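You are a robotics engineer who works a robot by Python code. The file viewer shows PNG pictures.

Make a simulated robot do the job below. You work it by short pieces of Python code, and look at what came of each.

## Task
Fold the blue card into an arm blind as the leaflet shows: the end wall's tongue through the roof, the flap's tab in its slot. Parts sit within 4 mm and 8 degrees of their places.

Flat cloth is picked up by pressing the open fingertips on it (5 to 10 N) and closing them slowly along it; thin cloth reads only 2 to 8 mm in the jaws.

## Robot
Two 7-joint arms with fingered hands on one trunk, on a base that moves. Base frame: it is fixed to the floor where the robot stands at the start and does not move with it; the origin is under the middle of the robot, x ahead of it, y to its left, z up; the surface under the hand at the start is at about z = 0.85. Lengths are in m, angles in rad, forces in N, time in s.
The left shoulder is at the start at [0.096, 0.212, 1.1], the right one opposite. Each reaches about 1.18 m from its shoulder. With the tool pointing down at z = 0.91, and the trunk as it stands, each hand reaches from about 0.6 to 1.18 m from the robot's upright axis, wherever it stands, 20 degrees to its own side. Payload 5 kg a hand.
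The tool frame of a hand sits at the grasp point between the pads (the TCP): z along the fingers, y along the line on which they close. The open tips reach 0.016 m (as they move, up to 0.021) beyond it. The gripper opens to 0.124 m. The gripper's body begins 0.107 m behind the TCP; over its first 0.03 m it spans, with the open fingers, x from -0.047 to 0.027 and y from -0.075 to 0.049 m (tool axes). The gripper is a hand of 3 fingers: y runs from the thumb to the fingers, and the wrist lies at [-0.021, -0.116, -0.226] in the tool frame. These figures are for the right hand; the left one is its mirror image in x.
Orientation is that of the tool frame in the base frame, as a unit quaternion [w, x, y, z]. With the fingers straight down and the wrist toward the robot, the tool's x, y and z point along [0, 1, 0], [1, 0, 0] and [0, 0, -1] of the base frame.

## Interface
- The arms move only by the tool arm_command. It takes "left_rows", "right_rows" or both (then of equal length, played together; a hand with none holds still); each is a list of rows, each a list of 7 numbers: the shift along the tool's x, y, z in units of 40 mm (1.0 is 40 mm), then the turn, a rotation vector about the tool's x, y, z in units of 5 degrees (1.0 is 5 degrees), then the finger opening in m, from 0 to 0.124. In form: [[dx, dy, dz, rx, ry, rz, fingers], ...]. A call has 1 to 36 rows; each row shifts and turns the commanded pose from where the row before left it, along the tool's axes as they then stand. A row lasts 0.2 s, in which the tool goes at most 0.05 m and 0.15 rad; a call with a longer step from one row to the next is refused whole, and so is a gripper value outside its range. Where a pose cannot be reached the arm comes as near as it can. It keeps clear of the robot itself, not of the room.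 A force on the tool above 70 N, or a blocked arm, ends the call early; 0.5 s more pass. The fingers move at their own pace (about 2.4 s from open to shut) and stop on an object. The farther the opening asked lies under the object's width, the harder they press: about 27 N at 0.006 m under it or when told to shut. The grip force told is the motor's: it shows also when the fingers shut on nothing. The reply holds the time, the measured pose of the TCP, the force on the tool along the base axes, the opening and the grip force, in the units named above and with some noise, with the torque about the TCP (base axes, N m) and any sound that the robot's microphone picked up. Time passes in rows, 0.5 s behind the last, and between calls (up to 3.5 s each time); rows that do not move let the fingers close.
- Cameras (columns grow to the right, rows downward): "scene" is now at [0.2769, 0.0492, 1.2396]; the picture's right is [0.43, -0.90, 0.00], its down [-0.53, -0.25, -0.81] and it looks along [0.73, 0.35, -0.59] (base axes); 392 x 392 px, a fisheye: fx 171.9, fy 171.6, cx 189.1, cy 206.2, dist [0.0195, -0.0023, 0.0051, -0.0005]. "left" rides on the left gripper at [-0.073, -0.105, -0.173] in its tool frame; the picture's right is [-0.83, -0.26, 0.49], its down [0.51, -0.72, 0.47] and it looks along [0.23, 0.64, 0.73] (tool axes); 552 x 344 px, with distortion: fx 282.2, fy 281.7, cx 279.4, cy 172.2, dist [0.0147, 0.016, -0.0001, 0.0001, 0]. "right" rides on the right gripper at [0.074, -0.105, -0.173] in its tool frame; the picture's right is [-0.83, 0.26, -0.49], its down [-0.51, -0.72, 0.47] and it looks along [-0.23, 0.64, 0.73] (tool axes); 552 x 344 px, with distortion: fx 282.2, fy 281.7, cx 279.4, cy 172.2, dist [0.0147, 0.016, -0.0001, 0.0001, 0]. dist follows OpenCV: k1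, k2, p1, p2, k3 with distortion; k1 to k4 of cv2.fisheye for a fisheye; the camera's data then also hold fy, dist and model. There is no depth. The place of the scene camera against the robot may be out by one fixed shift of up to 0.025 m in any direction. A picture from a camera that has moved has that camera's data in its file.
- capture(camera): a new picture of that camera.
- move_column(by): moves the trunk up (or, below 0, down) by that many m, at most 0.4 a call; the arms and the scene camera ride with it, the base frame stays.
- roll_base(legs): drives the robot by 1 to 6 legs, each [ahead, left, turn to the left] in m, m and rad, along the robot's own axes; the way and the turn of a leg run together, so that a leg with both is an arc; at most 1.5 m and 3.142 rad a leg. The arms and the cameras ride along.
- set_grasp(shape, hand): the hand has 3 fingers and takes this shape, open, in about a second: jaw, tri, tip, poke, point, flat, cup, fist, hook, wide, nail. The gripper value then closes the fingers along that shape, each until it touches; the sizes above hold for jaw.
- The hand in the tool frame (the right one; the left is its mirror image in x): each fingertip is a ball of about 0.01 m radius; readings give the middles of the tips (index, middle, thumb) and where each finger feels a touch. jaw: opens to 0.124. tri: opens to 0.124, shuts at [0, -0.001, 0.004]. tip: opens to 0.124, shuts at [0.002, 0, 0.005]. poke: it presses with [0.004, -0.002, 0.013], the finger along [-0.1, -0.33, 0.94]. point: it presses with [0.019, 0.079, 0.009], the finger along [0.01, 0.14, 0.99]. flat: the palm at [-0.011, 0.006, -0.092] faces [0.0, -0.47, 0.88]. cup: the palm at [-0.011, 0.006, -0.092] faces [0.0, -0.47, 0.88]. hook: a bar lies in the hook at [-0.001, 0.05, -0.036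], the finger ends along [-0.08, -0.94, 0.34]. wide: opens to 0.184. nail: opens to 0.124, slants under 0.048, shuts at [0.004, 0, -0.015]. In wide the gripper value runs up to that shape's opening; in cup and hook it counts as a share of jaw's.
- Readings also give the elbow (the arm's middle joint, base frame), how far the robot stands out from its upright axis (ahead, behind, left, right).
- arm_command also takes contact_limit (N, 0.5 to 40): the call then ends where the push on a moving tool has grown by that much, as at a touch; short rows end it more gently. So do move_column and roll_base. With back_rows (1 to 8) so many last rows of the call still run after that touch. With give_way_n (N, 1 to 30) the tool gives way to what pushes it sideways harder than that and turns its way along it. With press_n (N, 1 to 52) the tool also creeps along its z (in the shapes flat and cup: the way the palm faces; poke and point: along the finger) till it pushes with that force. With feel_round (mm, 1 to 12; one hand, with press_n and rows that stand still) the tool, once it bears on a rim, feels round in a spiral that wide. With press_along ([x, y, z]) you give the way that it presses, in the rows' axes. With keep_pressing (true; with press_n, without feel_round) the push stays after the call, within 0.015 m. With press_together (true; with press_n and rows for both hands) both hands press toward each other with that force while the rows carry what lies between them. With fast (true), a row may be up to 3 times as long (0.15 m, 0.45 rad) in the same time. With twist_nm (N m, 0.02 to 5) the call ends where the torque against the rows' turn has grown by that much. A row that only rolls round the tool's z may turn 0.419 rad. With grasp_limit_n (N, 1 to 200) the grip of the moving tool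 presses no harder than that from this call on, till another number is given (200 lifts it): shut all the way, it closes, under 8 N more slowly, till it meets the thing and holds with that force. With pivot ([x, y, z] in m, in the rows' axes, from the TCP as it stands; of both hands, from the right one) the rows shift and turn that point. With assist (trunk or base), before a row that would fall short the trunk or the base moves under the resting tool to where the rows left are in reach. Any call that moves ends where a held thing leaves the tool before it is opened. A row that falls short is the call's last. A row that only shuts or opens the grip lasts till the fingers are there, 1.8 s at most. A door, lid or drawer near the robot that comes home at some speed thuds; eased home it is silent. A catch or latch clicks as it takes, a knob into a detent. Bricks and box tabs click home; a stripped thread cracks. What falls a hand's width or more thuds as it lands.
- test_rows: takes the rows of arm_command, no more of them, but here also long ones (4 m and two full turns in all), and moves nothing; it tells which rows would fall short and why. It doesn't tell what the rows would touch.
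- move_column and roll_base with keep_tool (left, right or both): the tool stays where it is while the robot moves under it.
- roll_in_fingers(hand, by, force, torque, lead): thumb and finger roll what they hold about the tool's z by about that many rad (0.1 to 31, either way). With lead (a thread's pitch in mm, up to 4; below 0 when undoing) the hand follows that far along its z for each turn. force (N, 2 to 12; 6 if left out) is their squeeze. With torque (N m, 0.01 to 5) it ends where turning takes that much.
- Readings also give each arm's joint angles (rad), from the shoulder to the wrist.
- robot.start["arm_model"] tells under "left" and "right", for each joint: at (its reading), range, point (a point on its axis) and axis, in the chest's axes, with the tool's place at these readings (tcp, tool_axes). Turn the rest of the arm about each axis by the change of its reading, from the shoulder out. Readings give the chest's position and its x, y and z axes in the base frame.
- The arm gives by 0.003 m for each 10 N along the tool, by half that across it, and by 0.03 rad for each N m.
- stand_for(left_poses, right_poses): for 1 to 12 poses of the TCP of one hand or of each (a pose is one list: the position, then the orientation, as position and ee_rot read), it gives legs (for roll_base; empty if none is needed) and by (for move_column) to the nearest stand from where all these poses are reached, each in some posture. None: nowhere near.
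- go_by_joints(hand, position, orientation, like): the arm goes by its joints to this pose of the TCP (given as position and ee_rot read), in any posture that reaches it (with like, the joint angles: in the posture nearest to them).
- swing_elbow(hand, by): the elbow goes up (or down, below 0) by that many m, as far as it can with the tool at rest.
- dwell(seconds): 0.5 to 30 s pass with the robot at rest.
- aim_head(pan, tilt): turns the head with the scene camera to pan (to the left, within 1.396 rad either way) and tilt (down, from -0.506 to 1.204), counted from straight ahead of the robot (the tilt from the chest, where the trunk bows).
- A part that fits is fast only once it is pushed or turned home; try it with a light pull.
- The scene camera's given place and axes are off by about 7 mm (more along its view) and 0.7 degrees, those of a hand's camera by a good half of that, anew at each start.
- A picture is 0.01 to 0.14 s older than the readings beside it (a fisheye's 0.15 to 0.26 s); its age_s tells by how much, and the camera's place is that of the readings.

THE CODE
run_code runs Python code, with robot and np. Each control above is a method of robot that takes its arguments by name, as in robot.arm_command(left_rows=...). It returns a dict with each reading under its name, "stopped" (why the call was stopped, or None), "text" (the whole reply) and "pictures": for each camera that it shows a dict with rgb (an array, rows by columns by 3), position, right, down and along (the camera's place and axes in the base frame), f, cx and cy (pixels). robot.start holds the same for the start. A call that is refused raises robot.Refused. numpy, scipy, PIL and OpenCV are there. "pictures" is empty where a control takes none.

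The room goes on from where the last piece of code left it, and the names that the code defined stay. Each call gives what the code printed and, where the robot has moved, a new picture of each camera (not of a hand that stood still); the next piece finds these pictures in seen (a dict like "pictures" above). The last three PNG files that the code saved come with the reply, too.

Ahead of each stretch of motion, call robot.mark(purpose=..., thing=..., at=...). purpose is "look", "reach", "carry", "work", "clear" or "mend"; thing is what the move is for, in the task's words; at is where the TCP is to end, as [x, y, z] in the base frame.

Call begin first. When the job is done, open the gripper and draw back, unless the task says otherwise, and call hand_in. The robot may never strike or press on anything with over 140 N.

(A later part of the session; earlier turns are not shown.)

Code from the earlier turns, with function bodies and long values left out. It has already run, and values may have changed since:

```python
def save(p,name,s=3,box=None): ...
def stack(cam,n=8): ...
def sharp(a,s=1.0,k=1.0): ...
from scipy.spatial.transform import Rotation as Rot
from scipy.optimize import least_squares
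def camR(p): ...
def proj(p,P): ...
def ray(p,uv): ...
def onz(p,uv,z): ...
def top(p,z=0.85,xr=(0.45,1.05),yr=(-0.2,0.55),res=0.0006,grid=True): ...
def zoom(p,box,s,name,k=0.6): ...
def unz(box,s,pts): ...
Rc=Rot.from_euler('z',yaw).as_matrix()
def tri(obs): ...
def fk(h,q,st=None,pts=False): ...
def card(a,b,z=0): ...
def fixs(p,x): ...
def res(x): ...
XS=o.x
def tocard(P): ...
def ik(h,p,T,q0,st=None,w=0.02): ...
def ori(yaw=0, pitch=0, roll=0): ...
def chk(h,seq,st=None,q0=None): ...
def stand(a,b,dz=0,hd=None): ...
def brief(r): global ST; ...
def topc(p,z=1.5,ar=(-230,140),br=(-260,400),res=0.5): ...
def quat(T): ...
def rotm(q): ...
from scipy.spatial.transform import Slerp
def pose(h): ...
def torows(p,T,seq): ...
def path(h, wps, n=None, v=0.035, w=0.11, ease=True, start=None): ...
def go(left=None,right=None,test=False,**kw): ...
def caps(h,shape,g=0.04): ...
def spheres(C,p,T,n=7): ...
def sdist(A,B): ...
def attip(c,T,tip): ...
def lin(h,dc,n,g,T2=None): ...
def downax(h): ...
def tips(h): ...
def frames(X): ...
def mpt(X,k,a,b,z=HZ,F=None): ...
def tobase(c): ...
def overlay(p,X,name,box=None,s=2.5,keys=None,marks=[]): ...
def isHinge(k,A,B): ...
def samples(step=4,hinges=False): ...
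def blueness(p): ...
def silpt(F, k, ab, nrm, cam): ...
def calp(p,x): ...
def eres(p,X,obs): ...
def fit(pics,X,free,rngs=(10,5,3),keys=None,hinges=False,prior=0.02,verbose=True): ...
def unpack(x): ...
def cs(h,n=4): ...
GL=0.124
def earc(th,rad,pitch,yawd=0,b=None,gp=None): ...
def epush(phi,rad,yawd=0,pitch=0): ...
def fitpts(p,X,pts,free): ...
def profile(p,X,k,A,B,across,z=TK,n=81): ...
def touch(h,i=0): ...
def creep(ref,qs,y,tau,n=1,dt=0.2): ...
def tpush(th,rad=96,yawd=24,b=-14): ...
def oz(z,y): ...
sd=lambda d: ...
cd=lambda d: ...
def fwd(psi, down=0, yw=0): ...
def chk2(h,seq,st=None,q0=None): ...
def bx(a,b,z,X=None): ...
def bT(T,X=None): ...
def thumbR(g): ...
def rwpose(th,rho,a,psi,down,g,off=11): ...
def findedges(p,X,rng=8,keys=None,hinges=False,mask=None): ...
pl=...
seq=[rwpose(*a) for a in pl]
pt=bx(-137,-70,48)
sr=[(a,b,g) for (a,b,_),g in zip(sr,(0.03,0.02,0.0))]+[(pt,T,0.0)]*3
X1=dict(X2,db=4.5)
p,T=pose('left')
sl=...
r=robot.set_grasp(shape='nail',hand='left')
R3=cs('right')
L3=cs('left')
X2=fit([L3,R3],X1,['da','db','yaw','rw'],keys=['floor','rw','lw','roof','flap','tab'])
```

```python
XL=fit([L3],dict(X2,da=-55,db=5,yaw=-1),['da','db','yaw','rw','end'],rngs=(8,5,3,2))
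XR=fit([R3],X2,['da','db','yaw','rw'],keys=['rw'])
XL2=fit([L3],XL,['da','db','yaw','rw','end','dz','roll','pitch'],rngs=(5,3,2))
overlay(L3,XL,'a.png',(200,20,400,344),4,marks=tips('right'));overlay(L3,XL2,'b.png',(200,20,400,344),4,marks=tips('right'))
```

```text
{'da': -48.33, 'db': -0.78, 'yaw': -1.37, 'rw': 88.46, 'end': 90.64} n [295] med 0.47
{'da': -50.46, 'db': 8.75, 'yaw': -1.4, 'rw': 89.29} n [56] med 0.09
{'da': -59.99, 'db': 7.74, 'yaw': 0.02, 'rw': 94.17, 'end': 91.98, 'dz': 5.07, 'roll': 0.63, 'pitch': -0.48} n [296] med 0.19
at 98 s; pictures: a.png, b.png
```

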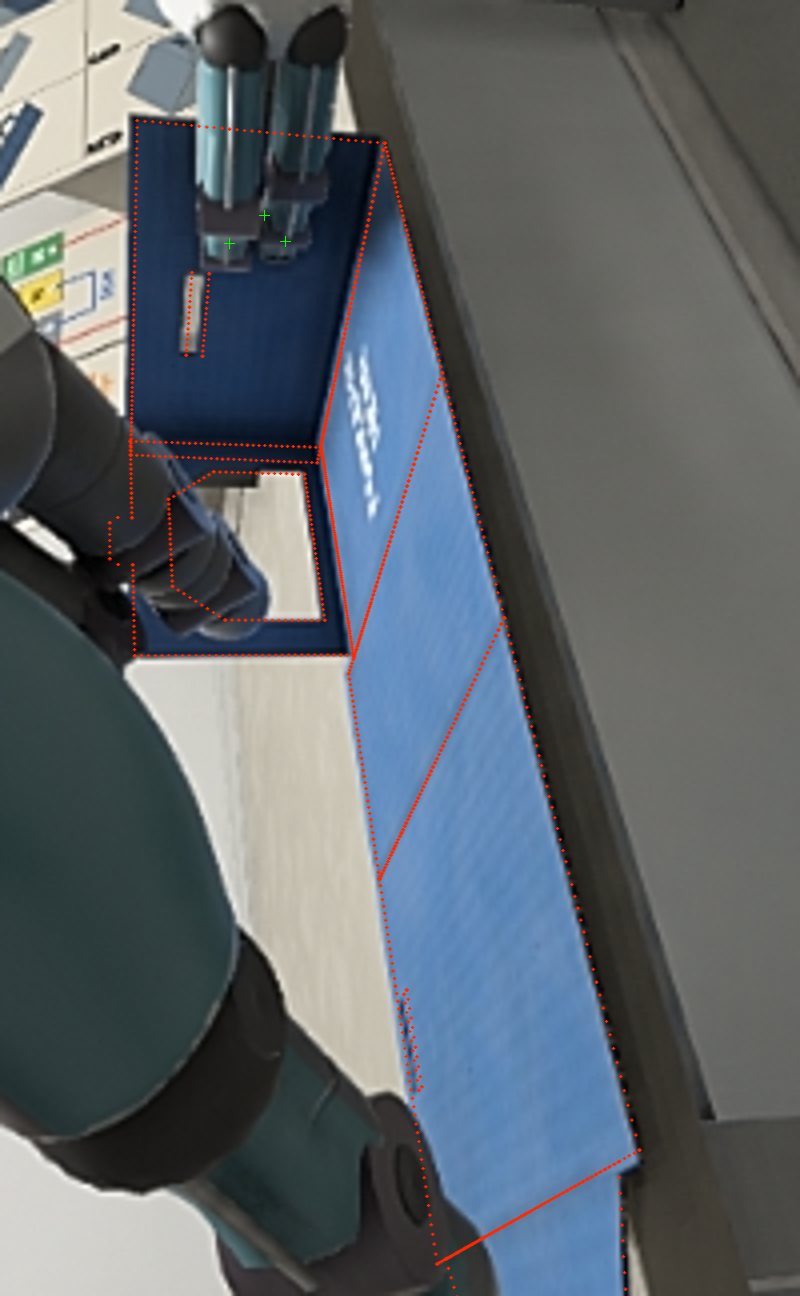

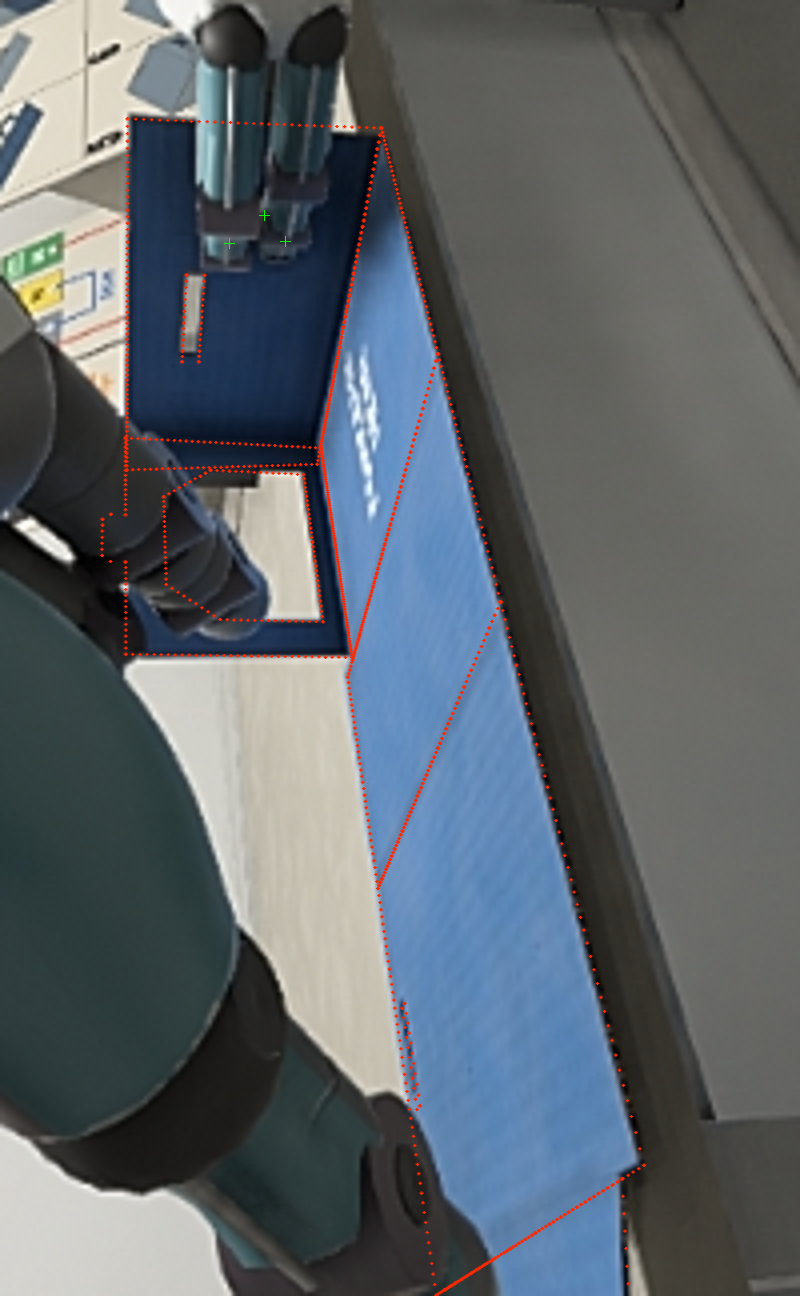

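```python
X1=dict(X2,da=-50,db=6,yaw=-1.4,rw=89.5)
GI=0.07;IDL=np.array([0.0,0.0455,0.003])
TU=fwd(180,0)
pu=attip((-262,312,-17),TU,IDL)
sl=path('left',[(attip((-275,290,20),fwd(177,15),IDL),fwd(177,15),GI),(pu,TU,GI)],v=0.03,w=0.1);n=len(sl);print(n)
p,T=pose('right')
sr=path('right',[(p+Rc@[-0.006,0,0],Rot.from_euler('z',2.5,degrees=True).as_matrix()@T,0.0)],n=n)
go(sl,sr,test=True)
robot.mark(purpose="reach", thing="left side wall and roof", at=pu.tolist())
r=go(sl,sr);print(tips('left'),touch('right'))
R3=cs('right');L3=cs('left')
XR=fit([R3],dict(X1,da=-56,yaw=0.5),['da','db','yaw','rw'],keys=['rw'])
overlay(L3,XR,'b.png',marks=tips('left'))
```

```text
8
every row is in reach
left fingertips at the last pose, as now bent (base frame): [[0.573, 0.355, 0.834], [0.532, 0.44, 0.847], [0.606, 0.489, 0.834]]
right fingertips at the last pose, as now bent (base frame): [[0.542, 0.004, 0.89], [0.546, 0.004, 0.913], [0.538, -0.012, 0.897]]
t 102.2 stopped: None
  left card [-265.2  358.   -16.7] F [-0.5 -0.4 -1.1] gap 0.0708 grip 0.0 q [ 0.46  1.14 -0.15  2.09 -0.17  0.11 -0.36]
  right card [-197.2  -63.8   47.5] F [ 1.4 -0.   2.6] gap 0.0052 grip 27.4 q [ 1.75  1.01 -1.44  2.14 -0.32 -0.42  0.09]
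  | left_fingertips: [[-0.0001, 0.0451, 0.0049], [0.0125, -0.0049, -0.0562], [0.0019, -0.0462, 0.0028]]
  | right_fingertips: [[0.0082, 0.0091, 0.0036], [-0.0149, 0.0098, 0.0038], [-0.0001, -0.0069, 0.0]]
  | right_touch: [[0.0083, 0.0025, 0.0034], [-0.0143, 0.0021, 0.003], [-0.0001, 0.0, 0.002]]
  | left joints allow a turn about the tool's z of: [0.349, -2.094]
  | right joints allow a turn about the tool's z of: [4.712, -3.316]
[[-260.1  312.9  -16.9]
 [-321.3  362.7   -3.9]
 [-262.5  404.2  -14.8]] [array([-194.7,  -61.2,   38.9]), array([-193. ,  -61.5,   61.5]), array([-195.2,  -63.7,   47.4])]
{'da': -57.87, 'db': 6.44, 'yaw': -2.24, 'rw': 90.42} n [61] med 0.05
at 102 s; pictures: scene, right, left, b.png
```

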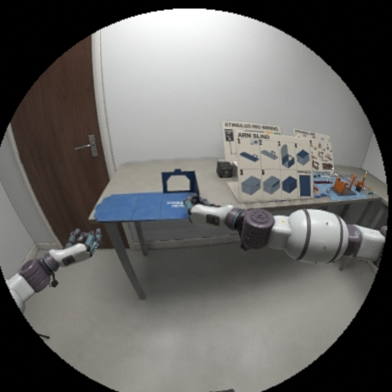

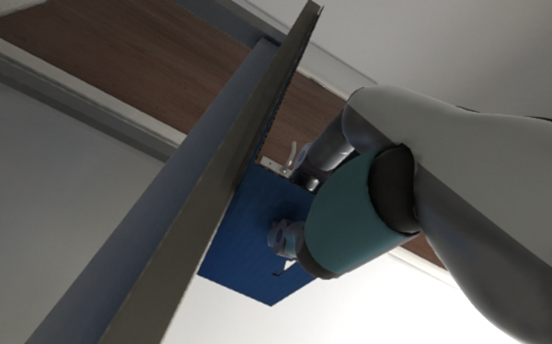

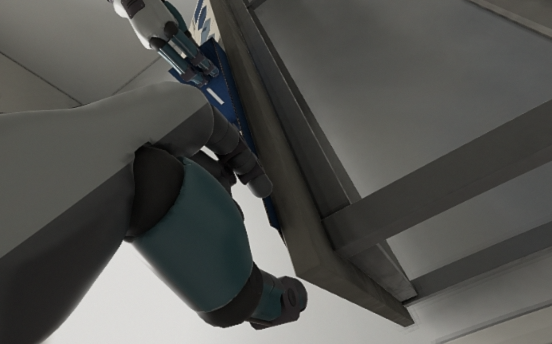

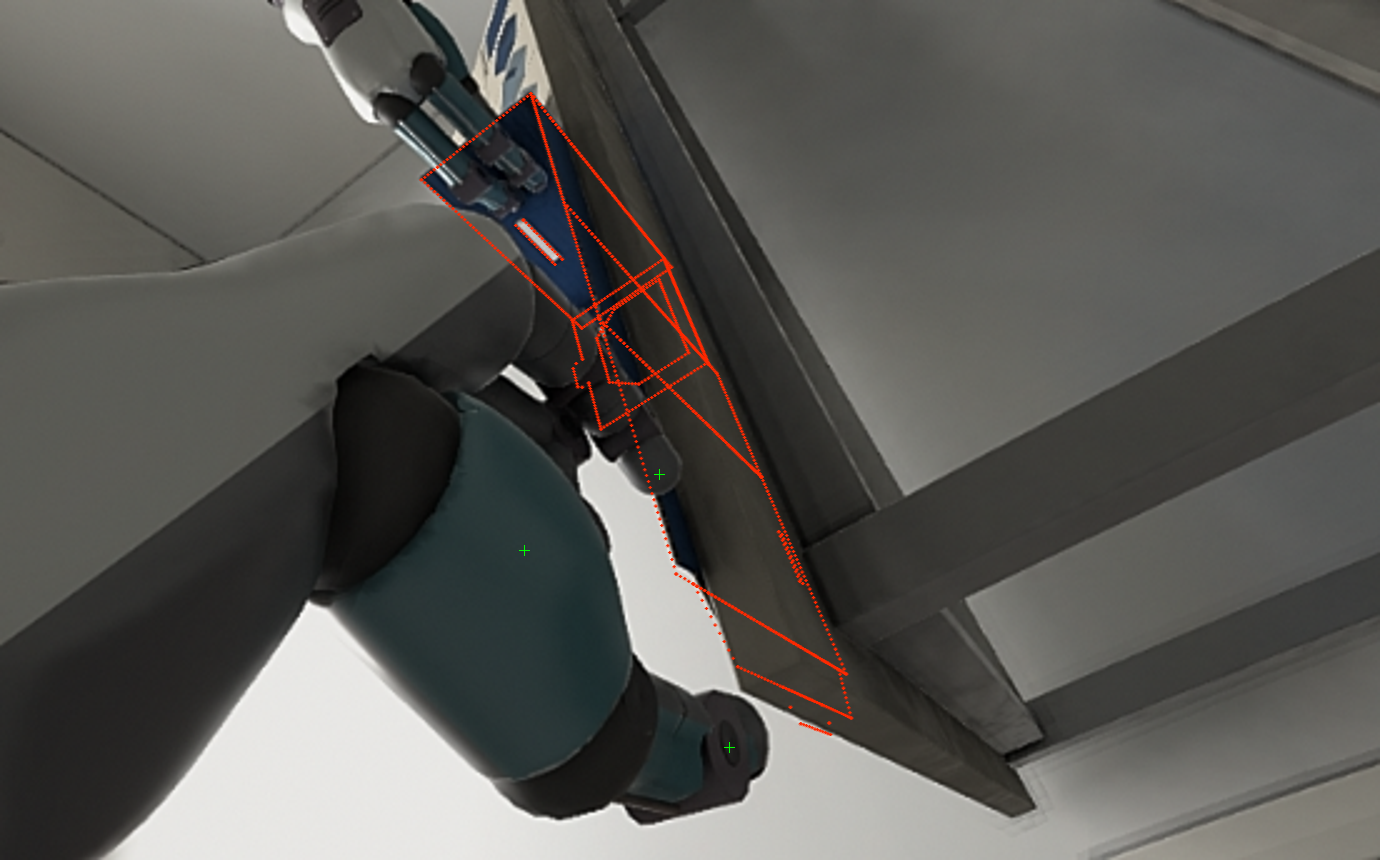

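```python
for n,uv in dict(corner=(675,566),flaproot=(697,572),near1=(661,497),tableA=(698,560),tableB=(678,500),tableC=(741,689),tableD=(718,615)).items():
    print(n,np.round(tocard(onz(L3,unz((0,0),2.5,[uv]),0.8507)[0]),1))
zoom(L3,(240,180,320,290),10,'a.png')
print(mpt(XR,'roof',-182,320))
```

```text
corner [-228.5  327.7    0.7]
flaproot [-209.6  322.9    0.7]
near1 [-223.1  292.6    0.7]
tableA [-204.8  315.4    0.7]
tableB [-206.3  285.5    0.7]
tableC [-202.1  368.7    0.7]
tableD [-201.9  339.2    0.7]
[-227.27325517  329.79809609    1.73840324]
at 102 s; pictures: a.png
```

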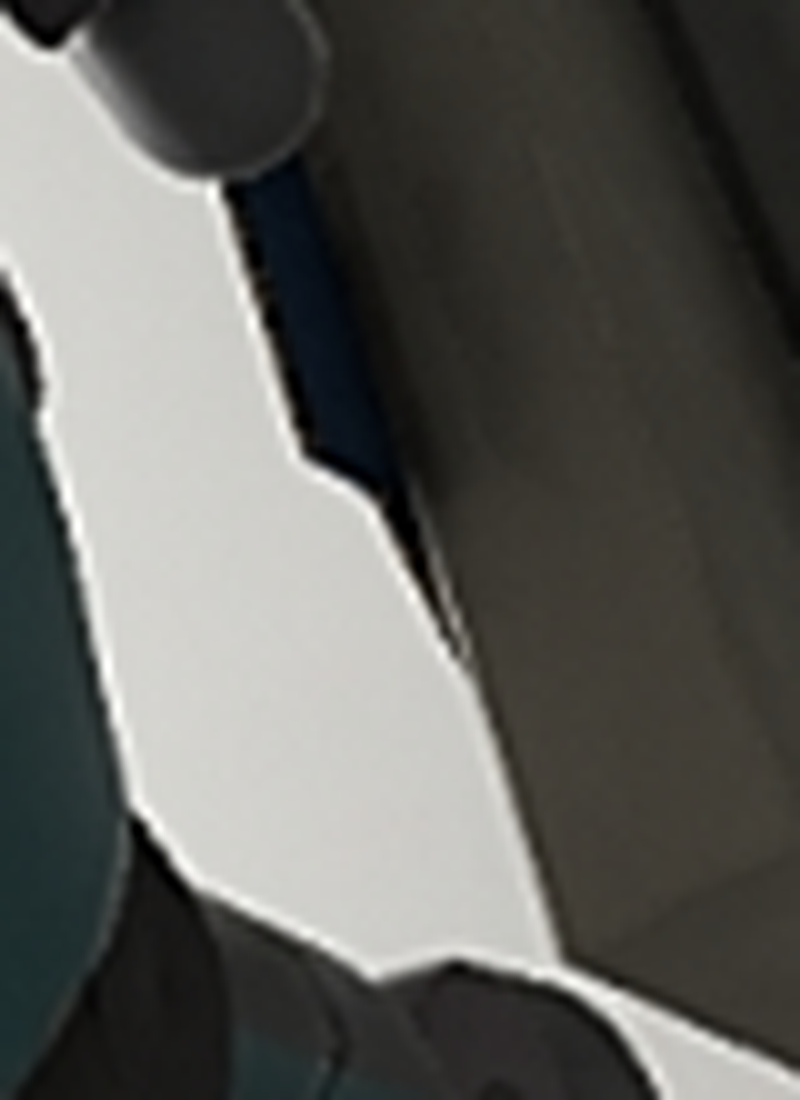

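```python
X1=dict(XR,end=90.4,rw=90.3)
def lpose(t1,t2,a,rr,down,off=11,g=GI,psi=180,yw=0,X=None):
    Y=dict(X or X1,lw=t1,roof=t2);T=bT(fwd(psi,down,yw))
    return tobase(mpt(Y,'roof',a,175.5+rr,1-off))-T@IDL,T,g
a0=-182+8.5
pl=[(0,0,-203,122,0,18.5),(0,0,-189,122,0,17),(0,0,-178,122,0,16),(0,0,a0,122,0,14),(1,0.5,a0,122,0,11),(4,2,a0,122,0,11),(8,3.5,-170,122,0,11),(13,5,-165,122,1,11),(19,6.5,-161,122,2,11),(26,8,-160,122,4,11),(33,9.5,-160,122,6,11),(40,11,-160,122,8,11),(46,12.5,-160,122,10,11),(50,13,-160,122,11,11)]
seq=[lpose(*a) for a in pl]
print([tuple(int(v) for v in tocard(s[0]+s[1]@IDL)) for s in seq])
go(left=seq,test=True)
robot.mark(purpose="work", thing="left side wall (fold up)", at=seq[-1][0].tolist())
r=go(left=seq);print(tips('left'),touch('left'),touch('right'))
R3=cs('right');L3=cs('left');S3=stack('scene',4)
XR=fit([R3],X1,['da','db','yaw','rw'],keys=['rw'])
overlay(L3,dict(XR,lw=50,roof=13),'b.png',marks=tips('left'))
overlay(fixs(S3,XS),dict(XR,lw=50,roof=13),'a.png',(70,130,260,260),6)
```

```text
[(-249, 308, -16), (-235, 307, -15), (-224, 307, -14), (-219, 306, -12), (-219, 307, -4), (-219, 307, 10), (-216, 305, 29), (-211, 301, 52), (-207, 293, 78), (-207, 281, 107), (-207, 264, 133), (-208, 245, 157), (-209, 225, 175), (-209, 212, 186)]
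every row is in reach
left fingertips at the last pose, as now bent (base frame): [[0.6, 0.265, 1.036], [0.56, 0.329, 1.061], [0.627, 0.352, 1.039]]
t 106.2 stopped: None
  left card [-210.3  257.1  186.9] F [ 0.3  0.4 -0.2] gap 0.0709 grip 0.1 q [ 2.3   1.32 -1.71  2.19  0.6  -0.21 -0.46]
  right card [-198.   -65.7   46.1] F [-0.1 -0.9 -0.2] gap 0.0058 grip 27.0 q [ 1.74  1.01 -1.44  2.14 -0.34 -0.42  0.09]
  | left_fingertips: [[-0.0001, 0.0451, 0.0049], [0.0125, -0.0049, -0.0562], [0.0003, -0.0465, 0.0027]]
  | left_touch: [[0.004, 0.0562, -0.003], -, -]
  | right_fingertips: [[0.0103, 0.0089, 0.0041], [-0.0158, 0.009, 0.0031], [-0.0011, -0.0071, 0.0009]]
  | right_touch: [[0.0099, 0.0028, 0.0024], [-0.0158, 0.003, 0.002], [-0.0012, 0.0007, 0.0014]]
  | left joints allow a turn about the tool's z of: [3.665, -4.363]
[[-207.2  211.8  185.7]
 [-262.9  263.9  209.8]
 [-205.8  303.4  186.9]] [array([-214.6,  201. ,  191.2]), None, None] [array([-196.7,  -62.8,   36. ]), array([-194.7,  -62.6,   61.7]), array([-196.5,  -64.9,   47.2])]
{'da': -51.87, 'db': 5.47, 'yaw': -5.47, 'rw': 90.42} n [52] med 0.08
at 106 s; pictures: scene, left, b.png, a.png
```

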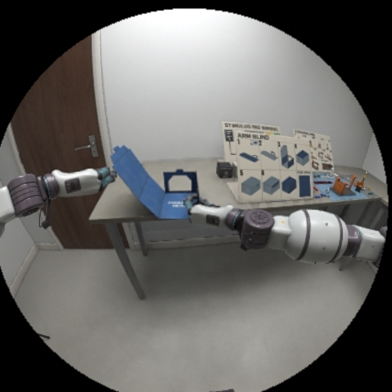

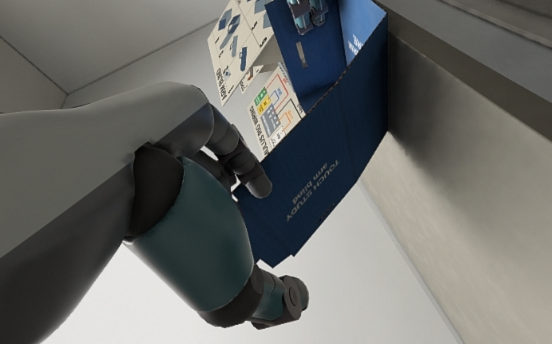

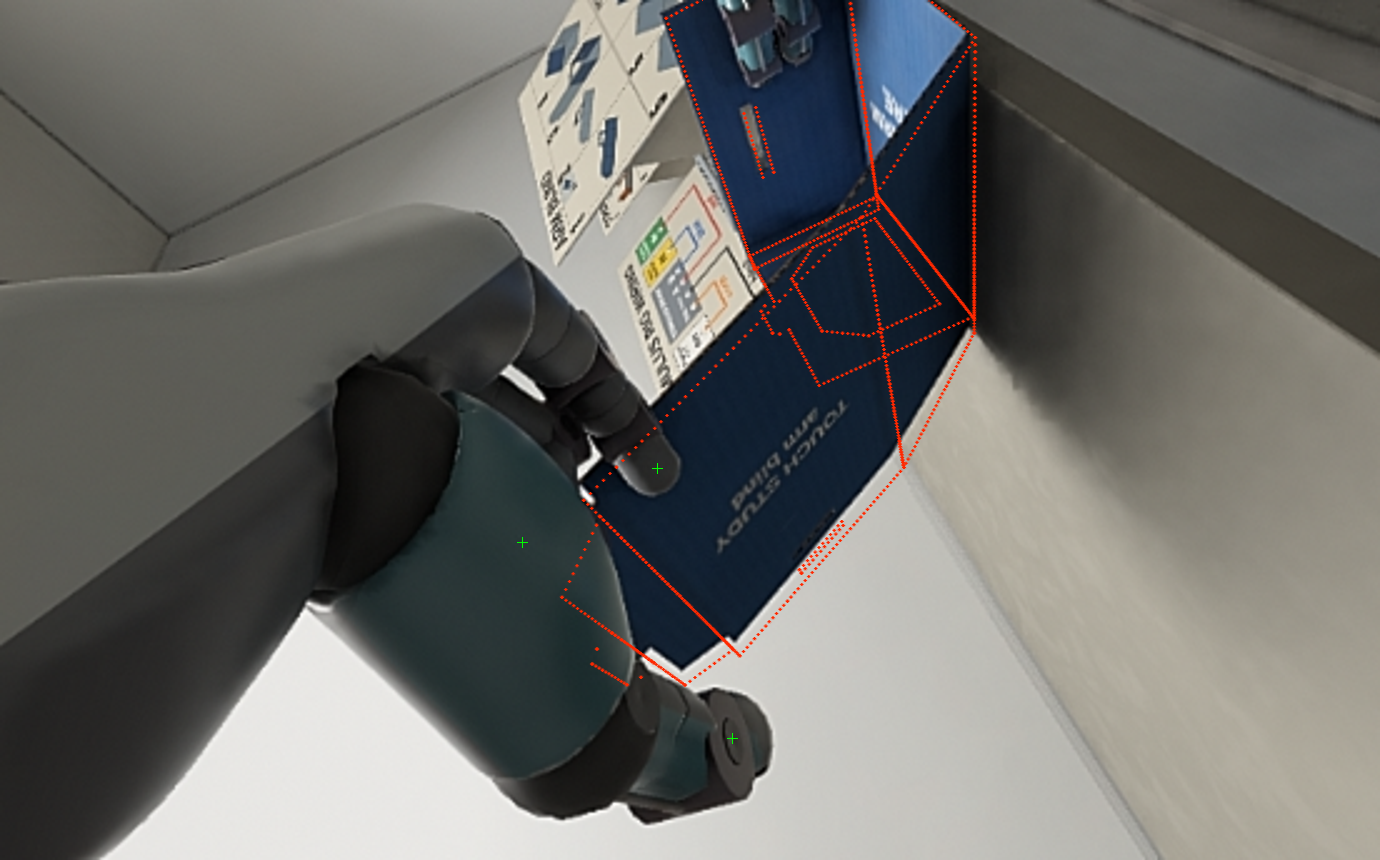

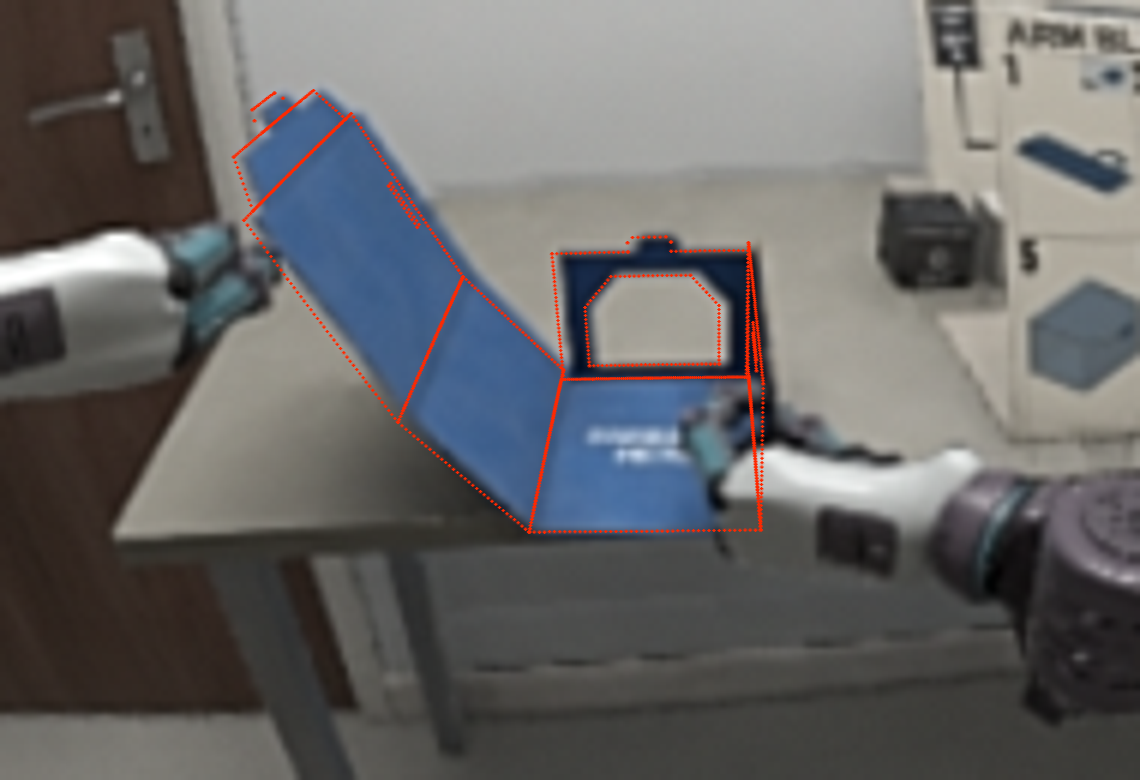

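```python
X2=fit([L3,R3],dict(XR,lw=52,roof=12,yaw=-4.5),['da','db','yaw','lw','roof','rw','flap'],keys=['rw','lw','roof','floor','flap'],rngs=(10,6,3))
X3=fit([L3,R3],X2,['da','db','yaw','lw','roof','rw','flap','roll','pitch','dz'],keys=['rw','lw','roof','floor','flap'],rngs=(5,3))
overlay(L3,X2,'b.png',(180,0,420,300),4,marks=tips('left'),keys=['rw','lw','roof','floor','flap'])
def inpanel(X,k,c):
    R,t=frames(X)[k];return np.round(R.T@(np.array(c)-t),1)
print(inpanel(X2,'roof',touch('left')[0]),inpanel(X2,'roof',tips('left')[0]),[inpanel(X2,'rw',c) for c in touch('right')])
```

```text
{'da': -57.15, 'db': 4.16, 'yaw': -6.44, 'lw': 53.98, 'roof': 7.99, 'rw': 91.46, 'flap': 2.28} n [117, 70] med 0.6
{'da': -59.31, 'db': 2.99, 'yaw': -6.74, 'lw': 51.85, 'roof': 10.15, 'rw': 93.81, 'flap': 2.19, 'roll': 0.5, 'pitch': -0.59, 'dz': 3.31} n [119, 65] med 0.27
[-179.1  293.7    0.5] [-173.   294.3  -12.3] [array([-131.7, -104.2,   -2. ]), array([-129.8, -129.9,   -2.2]), array([-131.3, -115.3,   -4.3])]
at 106 s; pictures: b.png
```

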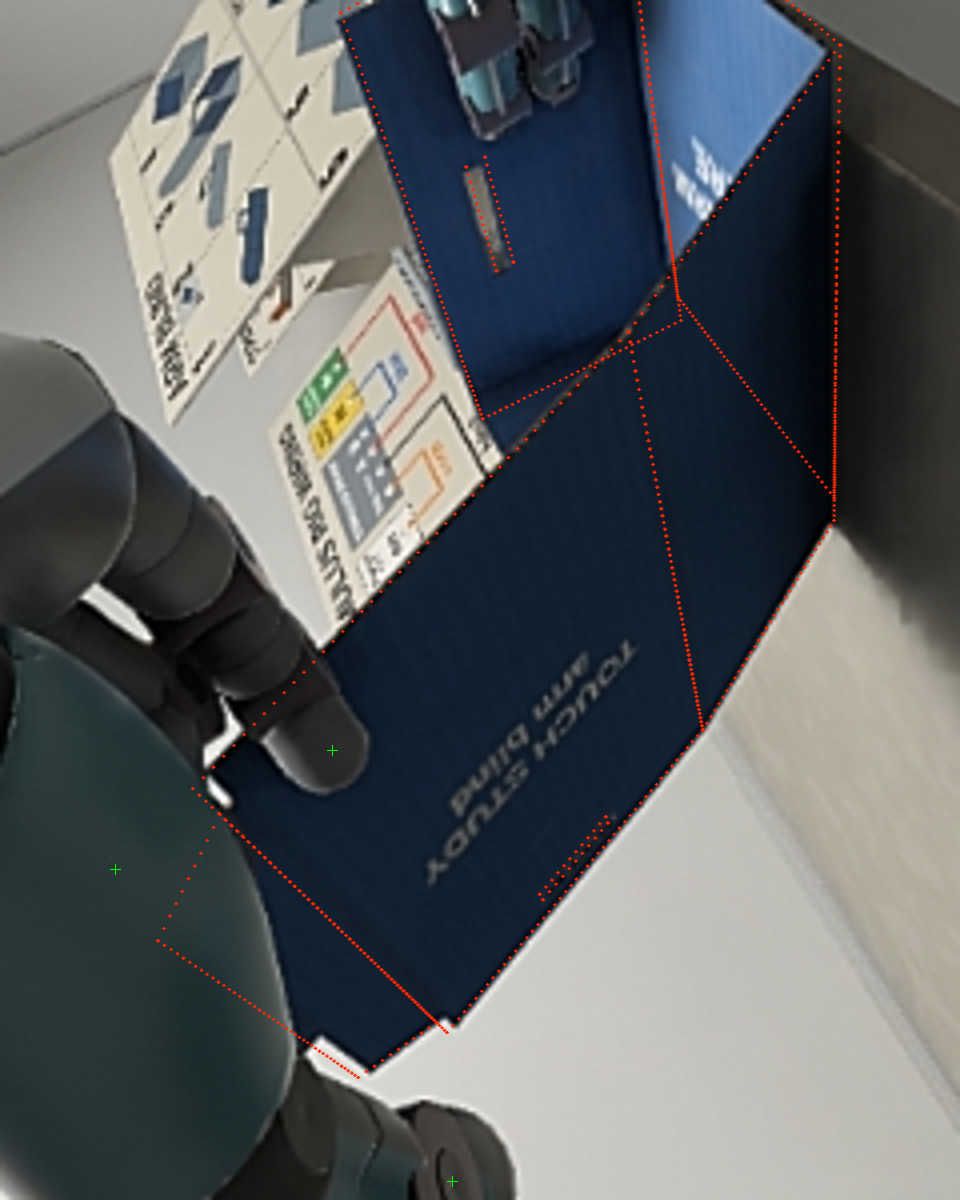

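```python
X1=dict(X2,db=2.5,rw=90.3,flap=0)
pl=[(57,9,-172,119,13,12.5,-3),(63,11,-170,120,16,12.5,-6),(71,14,-168,121,20,12,-9),(80,18,-166,122,24,12,-11),(88,23,-163,123,28,12,-12),(90.5,33,-158,124,33,11.5,-12),(90.5,43,-152,125,38,11.5,-12),(90.5,52,-147,126,43,11,-12),(90.5,58,-143,126,47,11,-12),(90.5,61,-141,126,50,11,-12)]
seq=[lpose(t1,t2,a,rr,dn,off,yw=yw+6) for t1,t2,a,rr,dn,off,yw in pl]
print([tuple(int(v) for v in tocard(s[0]+s[1]@IDL)) for s in seq])
go(left=seq,test=True)
robot.mark(purpose="work", thing="left side wall and roof (fold over)", at=seq[-1][0].tolist())
r=go(left=seq);print(tips('left'),touch('left'),touch('right'))
R3=cs('right');L3=cs('left');S3=stack('scene',4)
XR=fit([R3],X1,['da','db','yaw','rw'],keys=['rw'])
overlay(L3,dict(XR,lw=90,roof=61),'b.png',marks=tips('left'))
overlay(fixs(S3,XS),dict(XR,lw=90,roof=61),'a.png',(100,110,260,250),6)
```

```text
[(-207, 197, 193), (-208, 173, 207), (-210, 137, 220), (-213, 93, 228), (-215, 51, 226), (-213, 20, 216), (-209, 0, 205), (-206, -15, 192), (-203, -23, 182), (-201, -27, 177)]
every row is in reach
left fingertips at the last pose, as now bent (base frame): [[0.543, 0.032, 1.027], [0.54, 0.089, 1.082], [0.585, 0.113, 1.028]]
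t 108.8 stopped: None
  left card [-195.9   14.6  181.3] F [-0.4 -0.1  0.2] gap 0.0705 grip 0.0 q [ 2.58  0.72 -1.83  1.85  1.85 -0.59 -0.95]
  right card [-198.6  -64.9   47.3] F [0.9 0.5 1.7] gap 0.0028 grip 26.7 q [ 1.74  1.01 -1.44  2.14 -0.32 -0.43  0.08]
  | left_fingertips: [[0.0005, 0.0443, 0.0023], [0.0125, -0.0049, -0.0562], [0.0008, -0.0465, 0.0027]]
  | left_touch: [[-0.004, 0.0476, 0.0142], -, -]
  | right_fingertips: [[0.0109, 0.0091, 0.0041], [-0.0157, 0.0084, 0.0035], [0.0018, -0.0072, 0.002]]
  | right_touch: [[0.0112, 0.0015, 0.003], [-0.0159, 0.0026, 0.0025], [0.0016, 0.0003, 0.0038]]
  | left joints allow a turn about the tool's z of: [2.793, -0.175]
[[-203.6  -29.1  179.8]
 [-220.7   25.   232.4]
 [-183.6   59.5  179.8]] [array([-200.2,  -33.2,  167.8]), None, None] [array([-196.7,  -63.4,   35.9]), array([-194.8,  -62.1,   62.9]), array([-195. ,  -64.5,   45.4])]
{'da': -54.14, 'db': 3.17, 'yaw': -4.99, 'rw': 90.52} n [53] med 0.07
at 109 s; pictures: scene, left, b.png, a.png
```

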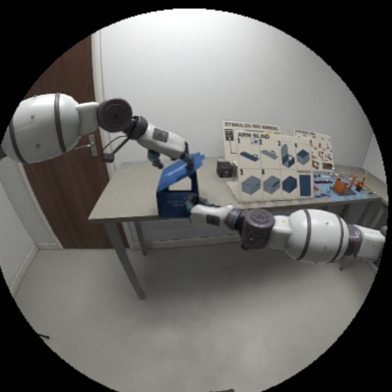

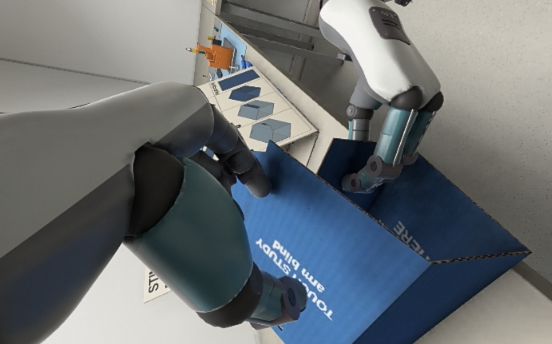

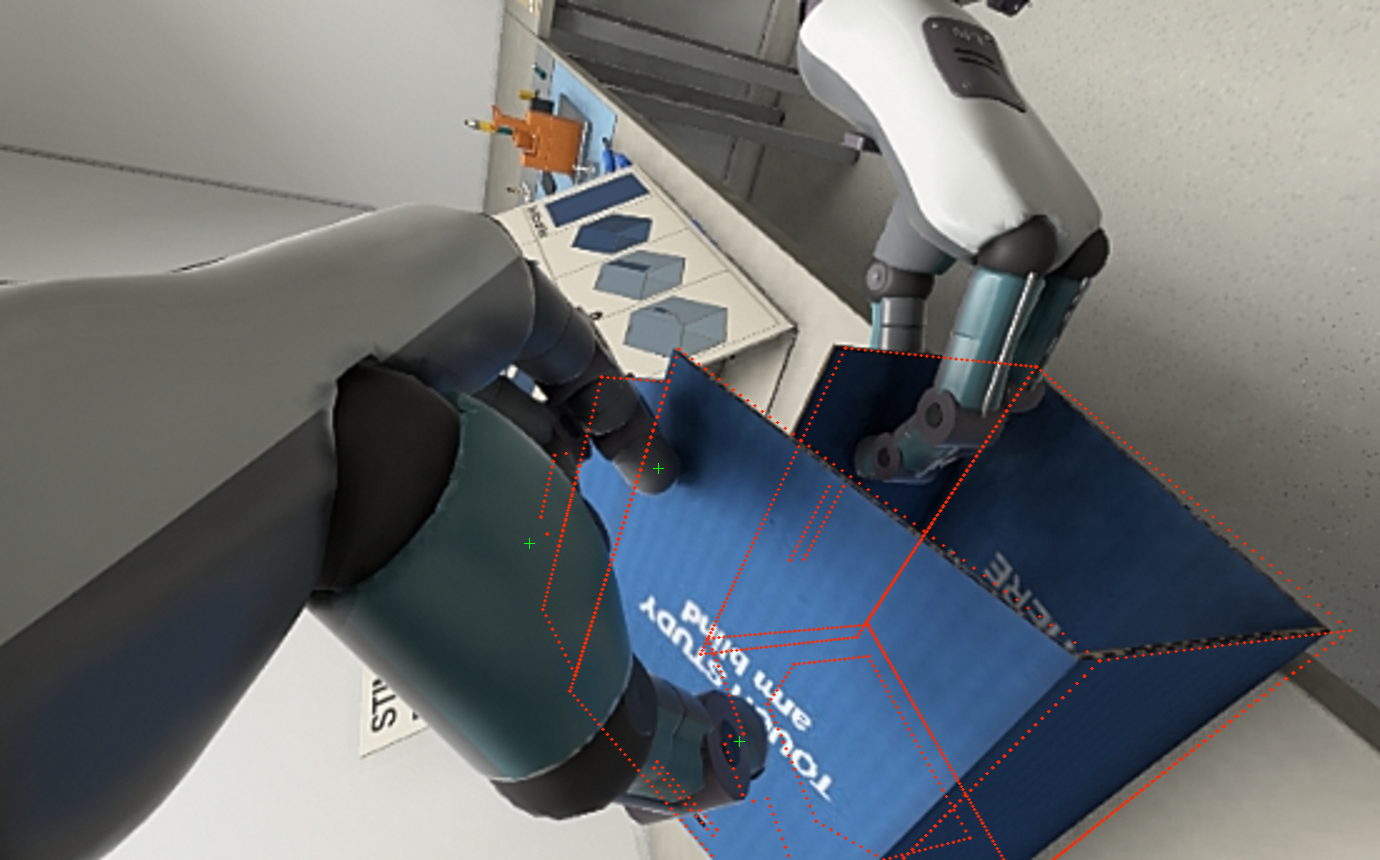

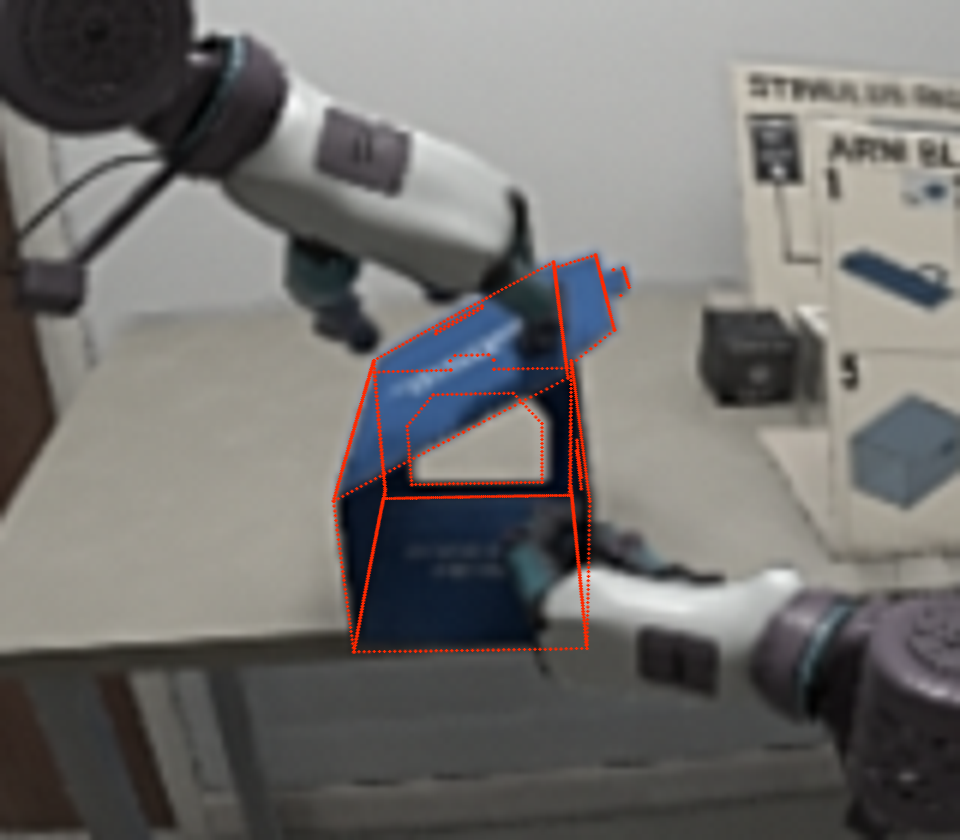

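```python
def fitpts2(obs,X,free,prior={}):
    def f(x):
        Y=dict(X);Y.update(zip(free,x));return np.concatenate([proj(p,tobase(mpt(Y,*m)))-np.array(uv) for p,m,uv in obs]+[[(Y[k]-X[k])/s*0.5 for k,s in prior.items()]])
    o=least_squares(f,[X[k] for k in free]);Y=dict(X);Y.update(zip(free,map(float,o.x)));print({k:round(Y[k],2) for k in free},np.round(o.fun,1));return Y
U=lambda x,y,s=2.5,b=(0,0): unz(b,s,[(x,y)])[0]
obs=[(L3,('roof',-182,320),U(677,349)),(L3,('roof',-182,175.5),U(1082,656)),(L3,('floor',-182,70),U(1328,629)),(L3,('rw',-182,-172.5),U(836,346)),(L3,('floor',-182,-70),U(1038,372))]
X2=fitpts2(obs,dict(XR,lw=90,roof=61),['da','db','dz','yaw','roll','lw','roof','rw'],dict(yaw=1,dz=2,roll=1,rw=1))
X2=fit([L3],X2,['da','db','dz','yaw','roll','lw','roof','pitch'],keys=['rw','lw','roof','floor'],rngs=(4,3),prior=0.3)
overlay(L3,X2,'b.png',(230,110,552,344),4,marks=tips('left'),keys=['rw','lw','roof','floor','flap'])
print(inpanel(X2,'roof',touch('left')[0]),inpanel(X2,'roof',tips('left')[0]),[inpanel(X2,'rw',c) for c in touch('right')])
```

```text
{'da': -51.18, 'db': 0.65, 'dz': -0.98, 'yaw': -4.73, 'roll': 1.86, 'lw': 88.41, 'roof': 62.15, 'rw': 88.97} [ 0.2  0.9 -1.   0.3  1.1 -0.3  1.3 -0.6 -1.8 -0.8  0.1 -0.4  0.9 -0.8]
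{'da': -51.26, 'db': -0.36, 'dz': 1.15, 'yaw': -5.41, 'roll': 0.33, 'lw': 90.13, 'roof': 60.91, 'pitch': 0.06} n [94] med 0.13
[-145.5  298.4   -0. ] [-149.3  300.9  -12.3] [array([-139.2, -104.1,    3.8]), array([-137.4, -131.1,    5.9]), array([-137.4, -113.6,    3.1])]
at 109 s; pictures: b.png
```

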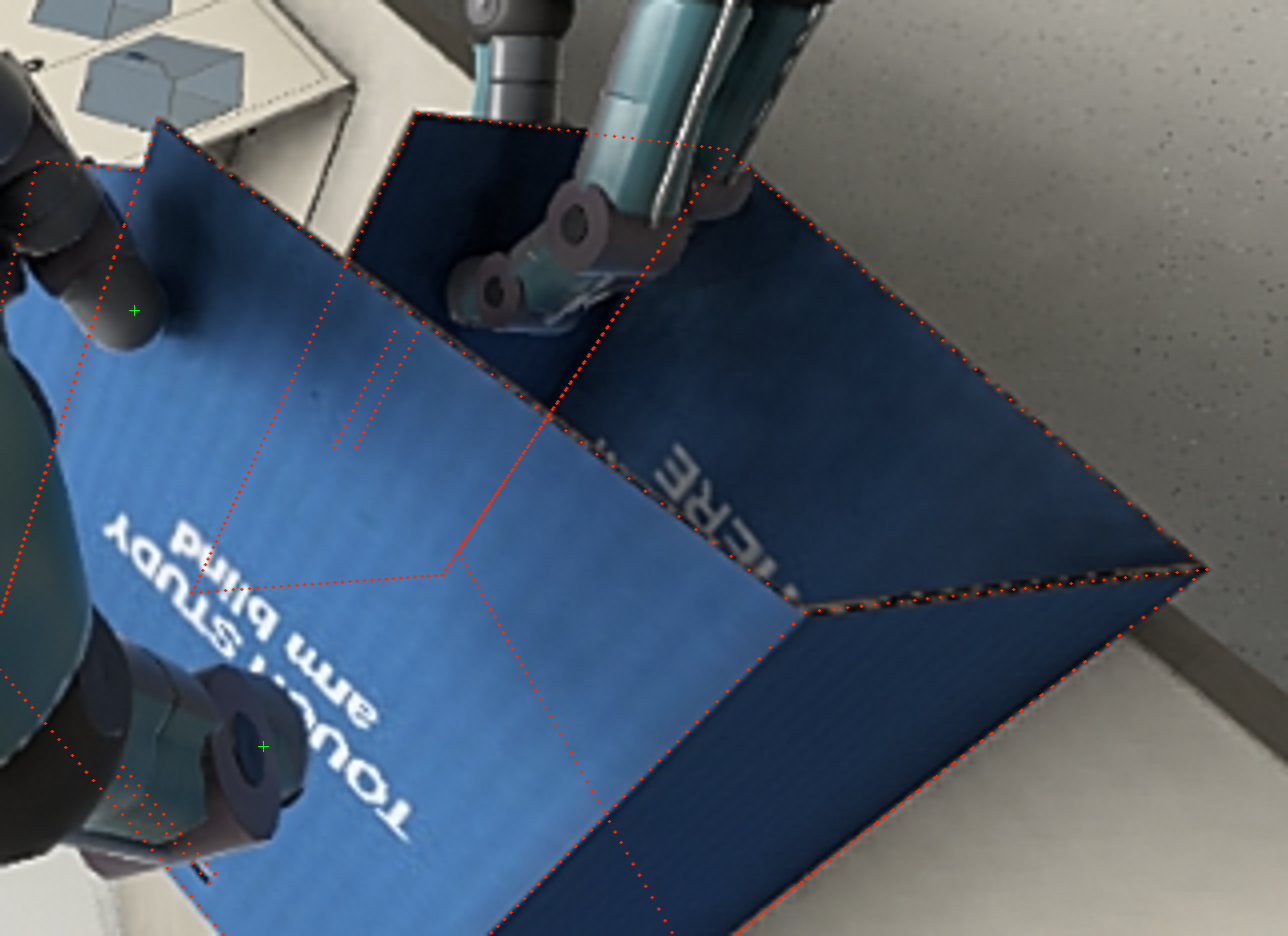

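```python
X1=dict(X2,end=90.4,rw=90.2)
pl=[(64,-146,126,52),(69,-139,126.5,55),(73,-133,127,57),(76,-130,127,58)]
seq=[lpose(90.3,t2,a,rr,dn,13,yw=-6) for t2,a,rr,dn in pl]
robot.mark(purpose="work", thing="roof (down over the tongue)", at=lpose(90.3,90,-128,128,58,13,yw=-6)[0].tolist())
r=go(left=seq)
seq=[lpose(90.3,t2,-129,127+(t2-76)/14,58,13,yw=-6) for t2 in np.arange(78,92.1,2)]
r=go(left=seq,contact_limit=2.0);print(tips('left'),touch('left'),touch('right'))
L3=cs('left');R3=cs('right')
t=touch('left')[0];c=inpanel(X1,'floor',t);th2=90-np.degrees(np.arctan2(c[2]-107.5,70-c[1]));print(c,th2)
X2=fit([L3],dict(X1,roof=th2),['da','db','dz','yaw','roll','lw','roof','pitch'],keys=['rw','lw','roof','floor'],rngs=(6,4,3),prior=0.3)
overlay(L3,X2,'b.png',(200,110,552,344),3.7,marks=tips('left'),keys=['rw','lw','roof','floor','flap'])
```

```text
t 110.1 stopped: None
  left card [-179.1   -0.8  151.4] F [-0.1  0.8  0.6] gap 0.0708 grip 0.1 q [ 2.52  0.64 -1.81  1.73  1.96 -0.67 -0.98]
  right card [-198.8  -65.    47.7] F [ 0.4 -0.5  1.8] gap 0.0033 grip 26.5 q [ 1.74  1.01 -1.43  2.14 -0.33 -0.43  0.09]
  | left_fingertips: [[-0.0009, 0.0447, 0.0041], [0.0125, -0.0049, -0.0562], [0.0001, -0.0464, 0.0033]]
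  | left_touch: [[-0.005, 0.0492, 0.0147], -, -]
  | right_fingertips: [[0.0112, 0.0075, 0.0043], [-0.0157, 0.0084, 0.0035], [0.0008, -0.0078, 0.0021]]
  | right_touch: [[0.0116, 0.0017, 0.0025], [-0.0153, 0.0019, 0.0033], [0.0016, -0.0006, 0.0031]]
  | left joints allow a turn about the tool's z of: [2.618, -0.349]
t 112.5 stopped: stopped in row 8 (left hand): the force on the tool changed by as much as was asked; the commanded pose now lies on the row's line, as far along as the tool got
  left card [-179.5  -12.7  121.9] F [-0.1  1.   0.3] gap 0.0708 grip 0.0 q [ 2.49  0.62 -1.84  1.73  1.92 -0.63 -0.96]
  right card [-198.9  -65.    47.5] F [0.1 0.4 1.8] gap 0.0024 grip 26.4 q [ 1.74  1.01 -1.43  2.14 -0.33 -0.42  0.08]
  | left_fingertips: [[-0.0009, 0.0447, 0.0041], [0.0125, -0.0049, -0.0562], [0.0011, -0.046, 0.0023]]
  | left_touch: [[-0.0035, 0.0481, 0.0148], -, -]
  | right_fingertips: [[0.009, 0.0076, 0.0044], [-0.0148, 0.0089, 0.0039], [0.0008, -0.0078, 0.0021]]
  | right_touch: [[0.0086, 0.0024, 0.0027], [-0.0152, 0.0017, 0.0029], [0.0014, 0.0003, 0.0037]]
  | left joints allow a turn about the tool's z of: [2.618, -0.175]
  | stopped in row 8 (left hand): the force on the tool changed by as much as was asked; the commanded pose now lies on the row's line, as far along as the tool got
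[[-187.1  -56.7  117.8]
 [-197.5   -4.1  176.1]
 [-168.    31.9  120.7]] [array([-184.4,  -60.7,  107.4]), None, None] [array([-197.1,  -62.5,   38.7]), array([-194.7,  -63.1,   62.4]), array([-195.4,  -64.6,   45.8])]
[-127.2  -63.5  106.6] 90.38625783052906
{'da': -53.9, 'db': -2.19, 'dz': 6.13, 'yaw': -6.71, 'roll': -3.73, 'lw': 94.08, 'roof': 88.12, 'pitch': -0.17} n [94] med 0.13
at 112 s; pictures: scene, left, b.png
```

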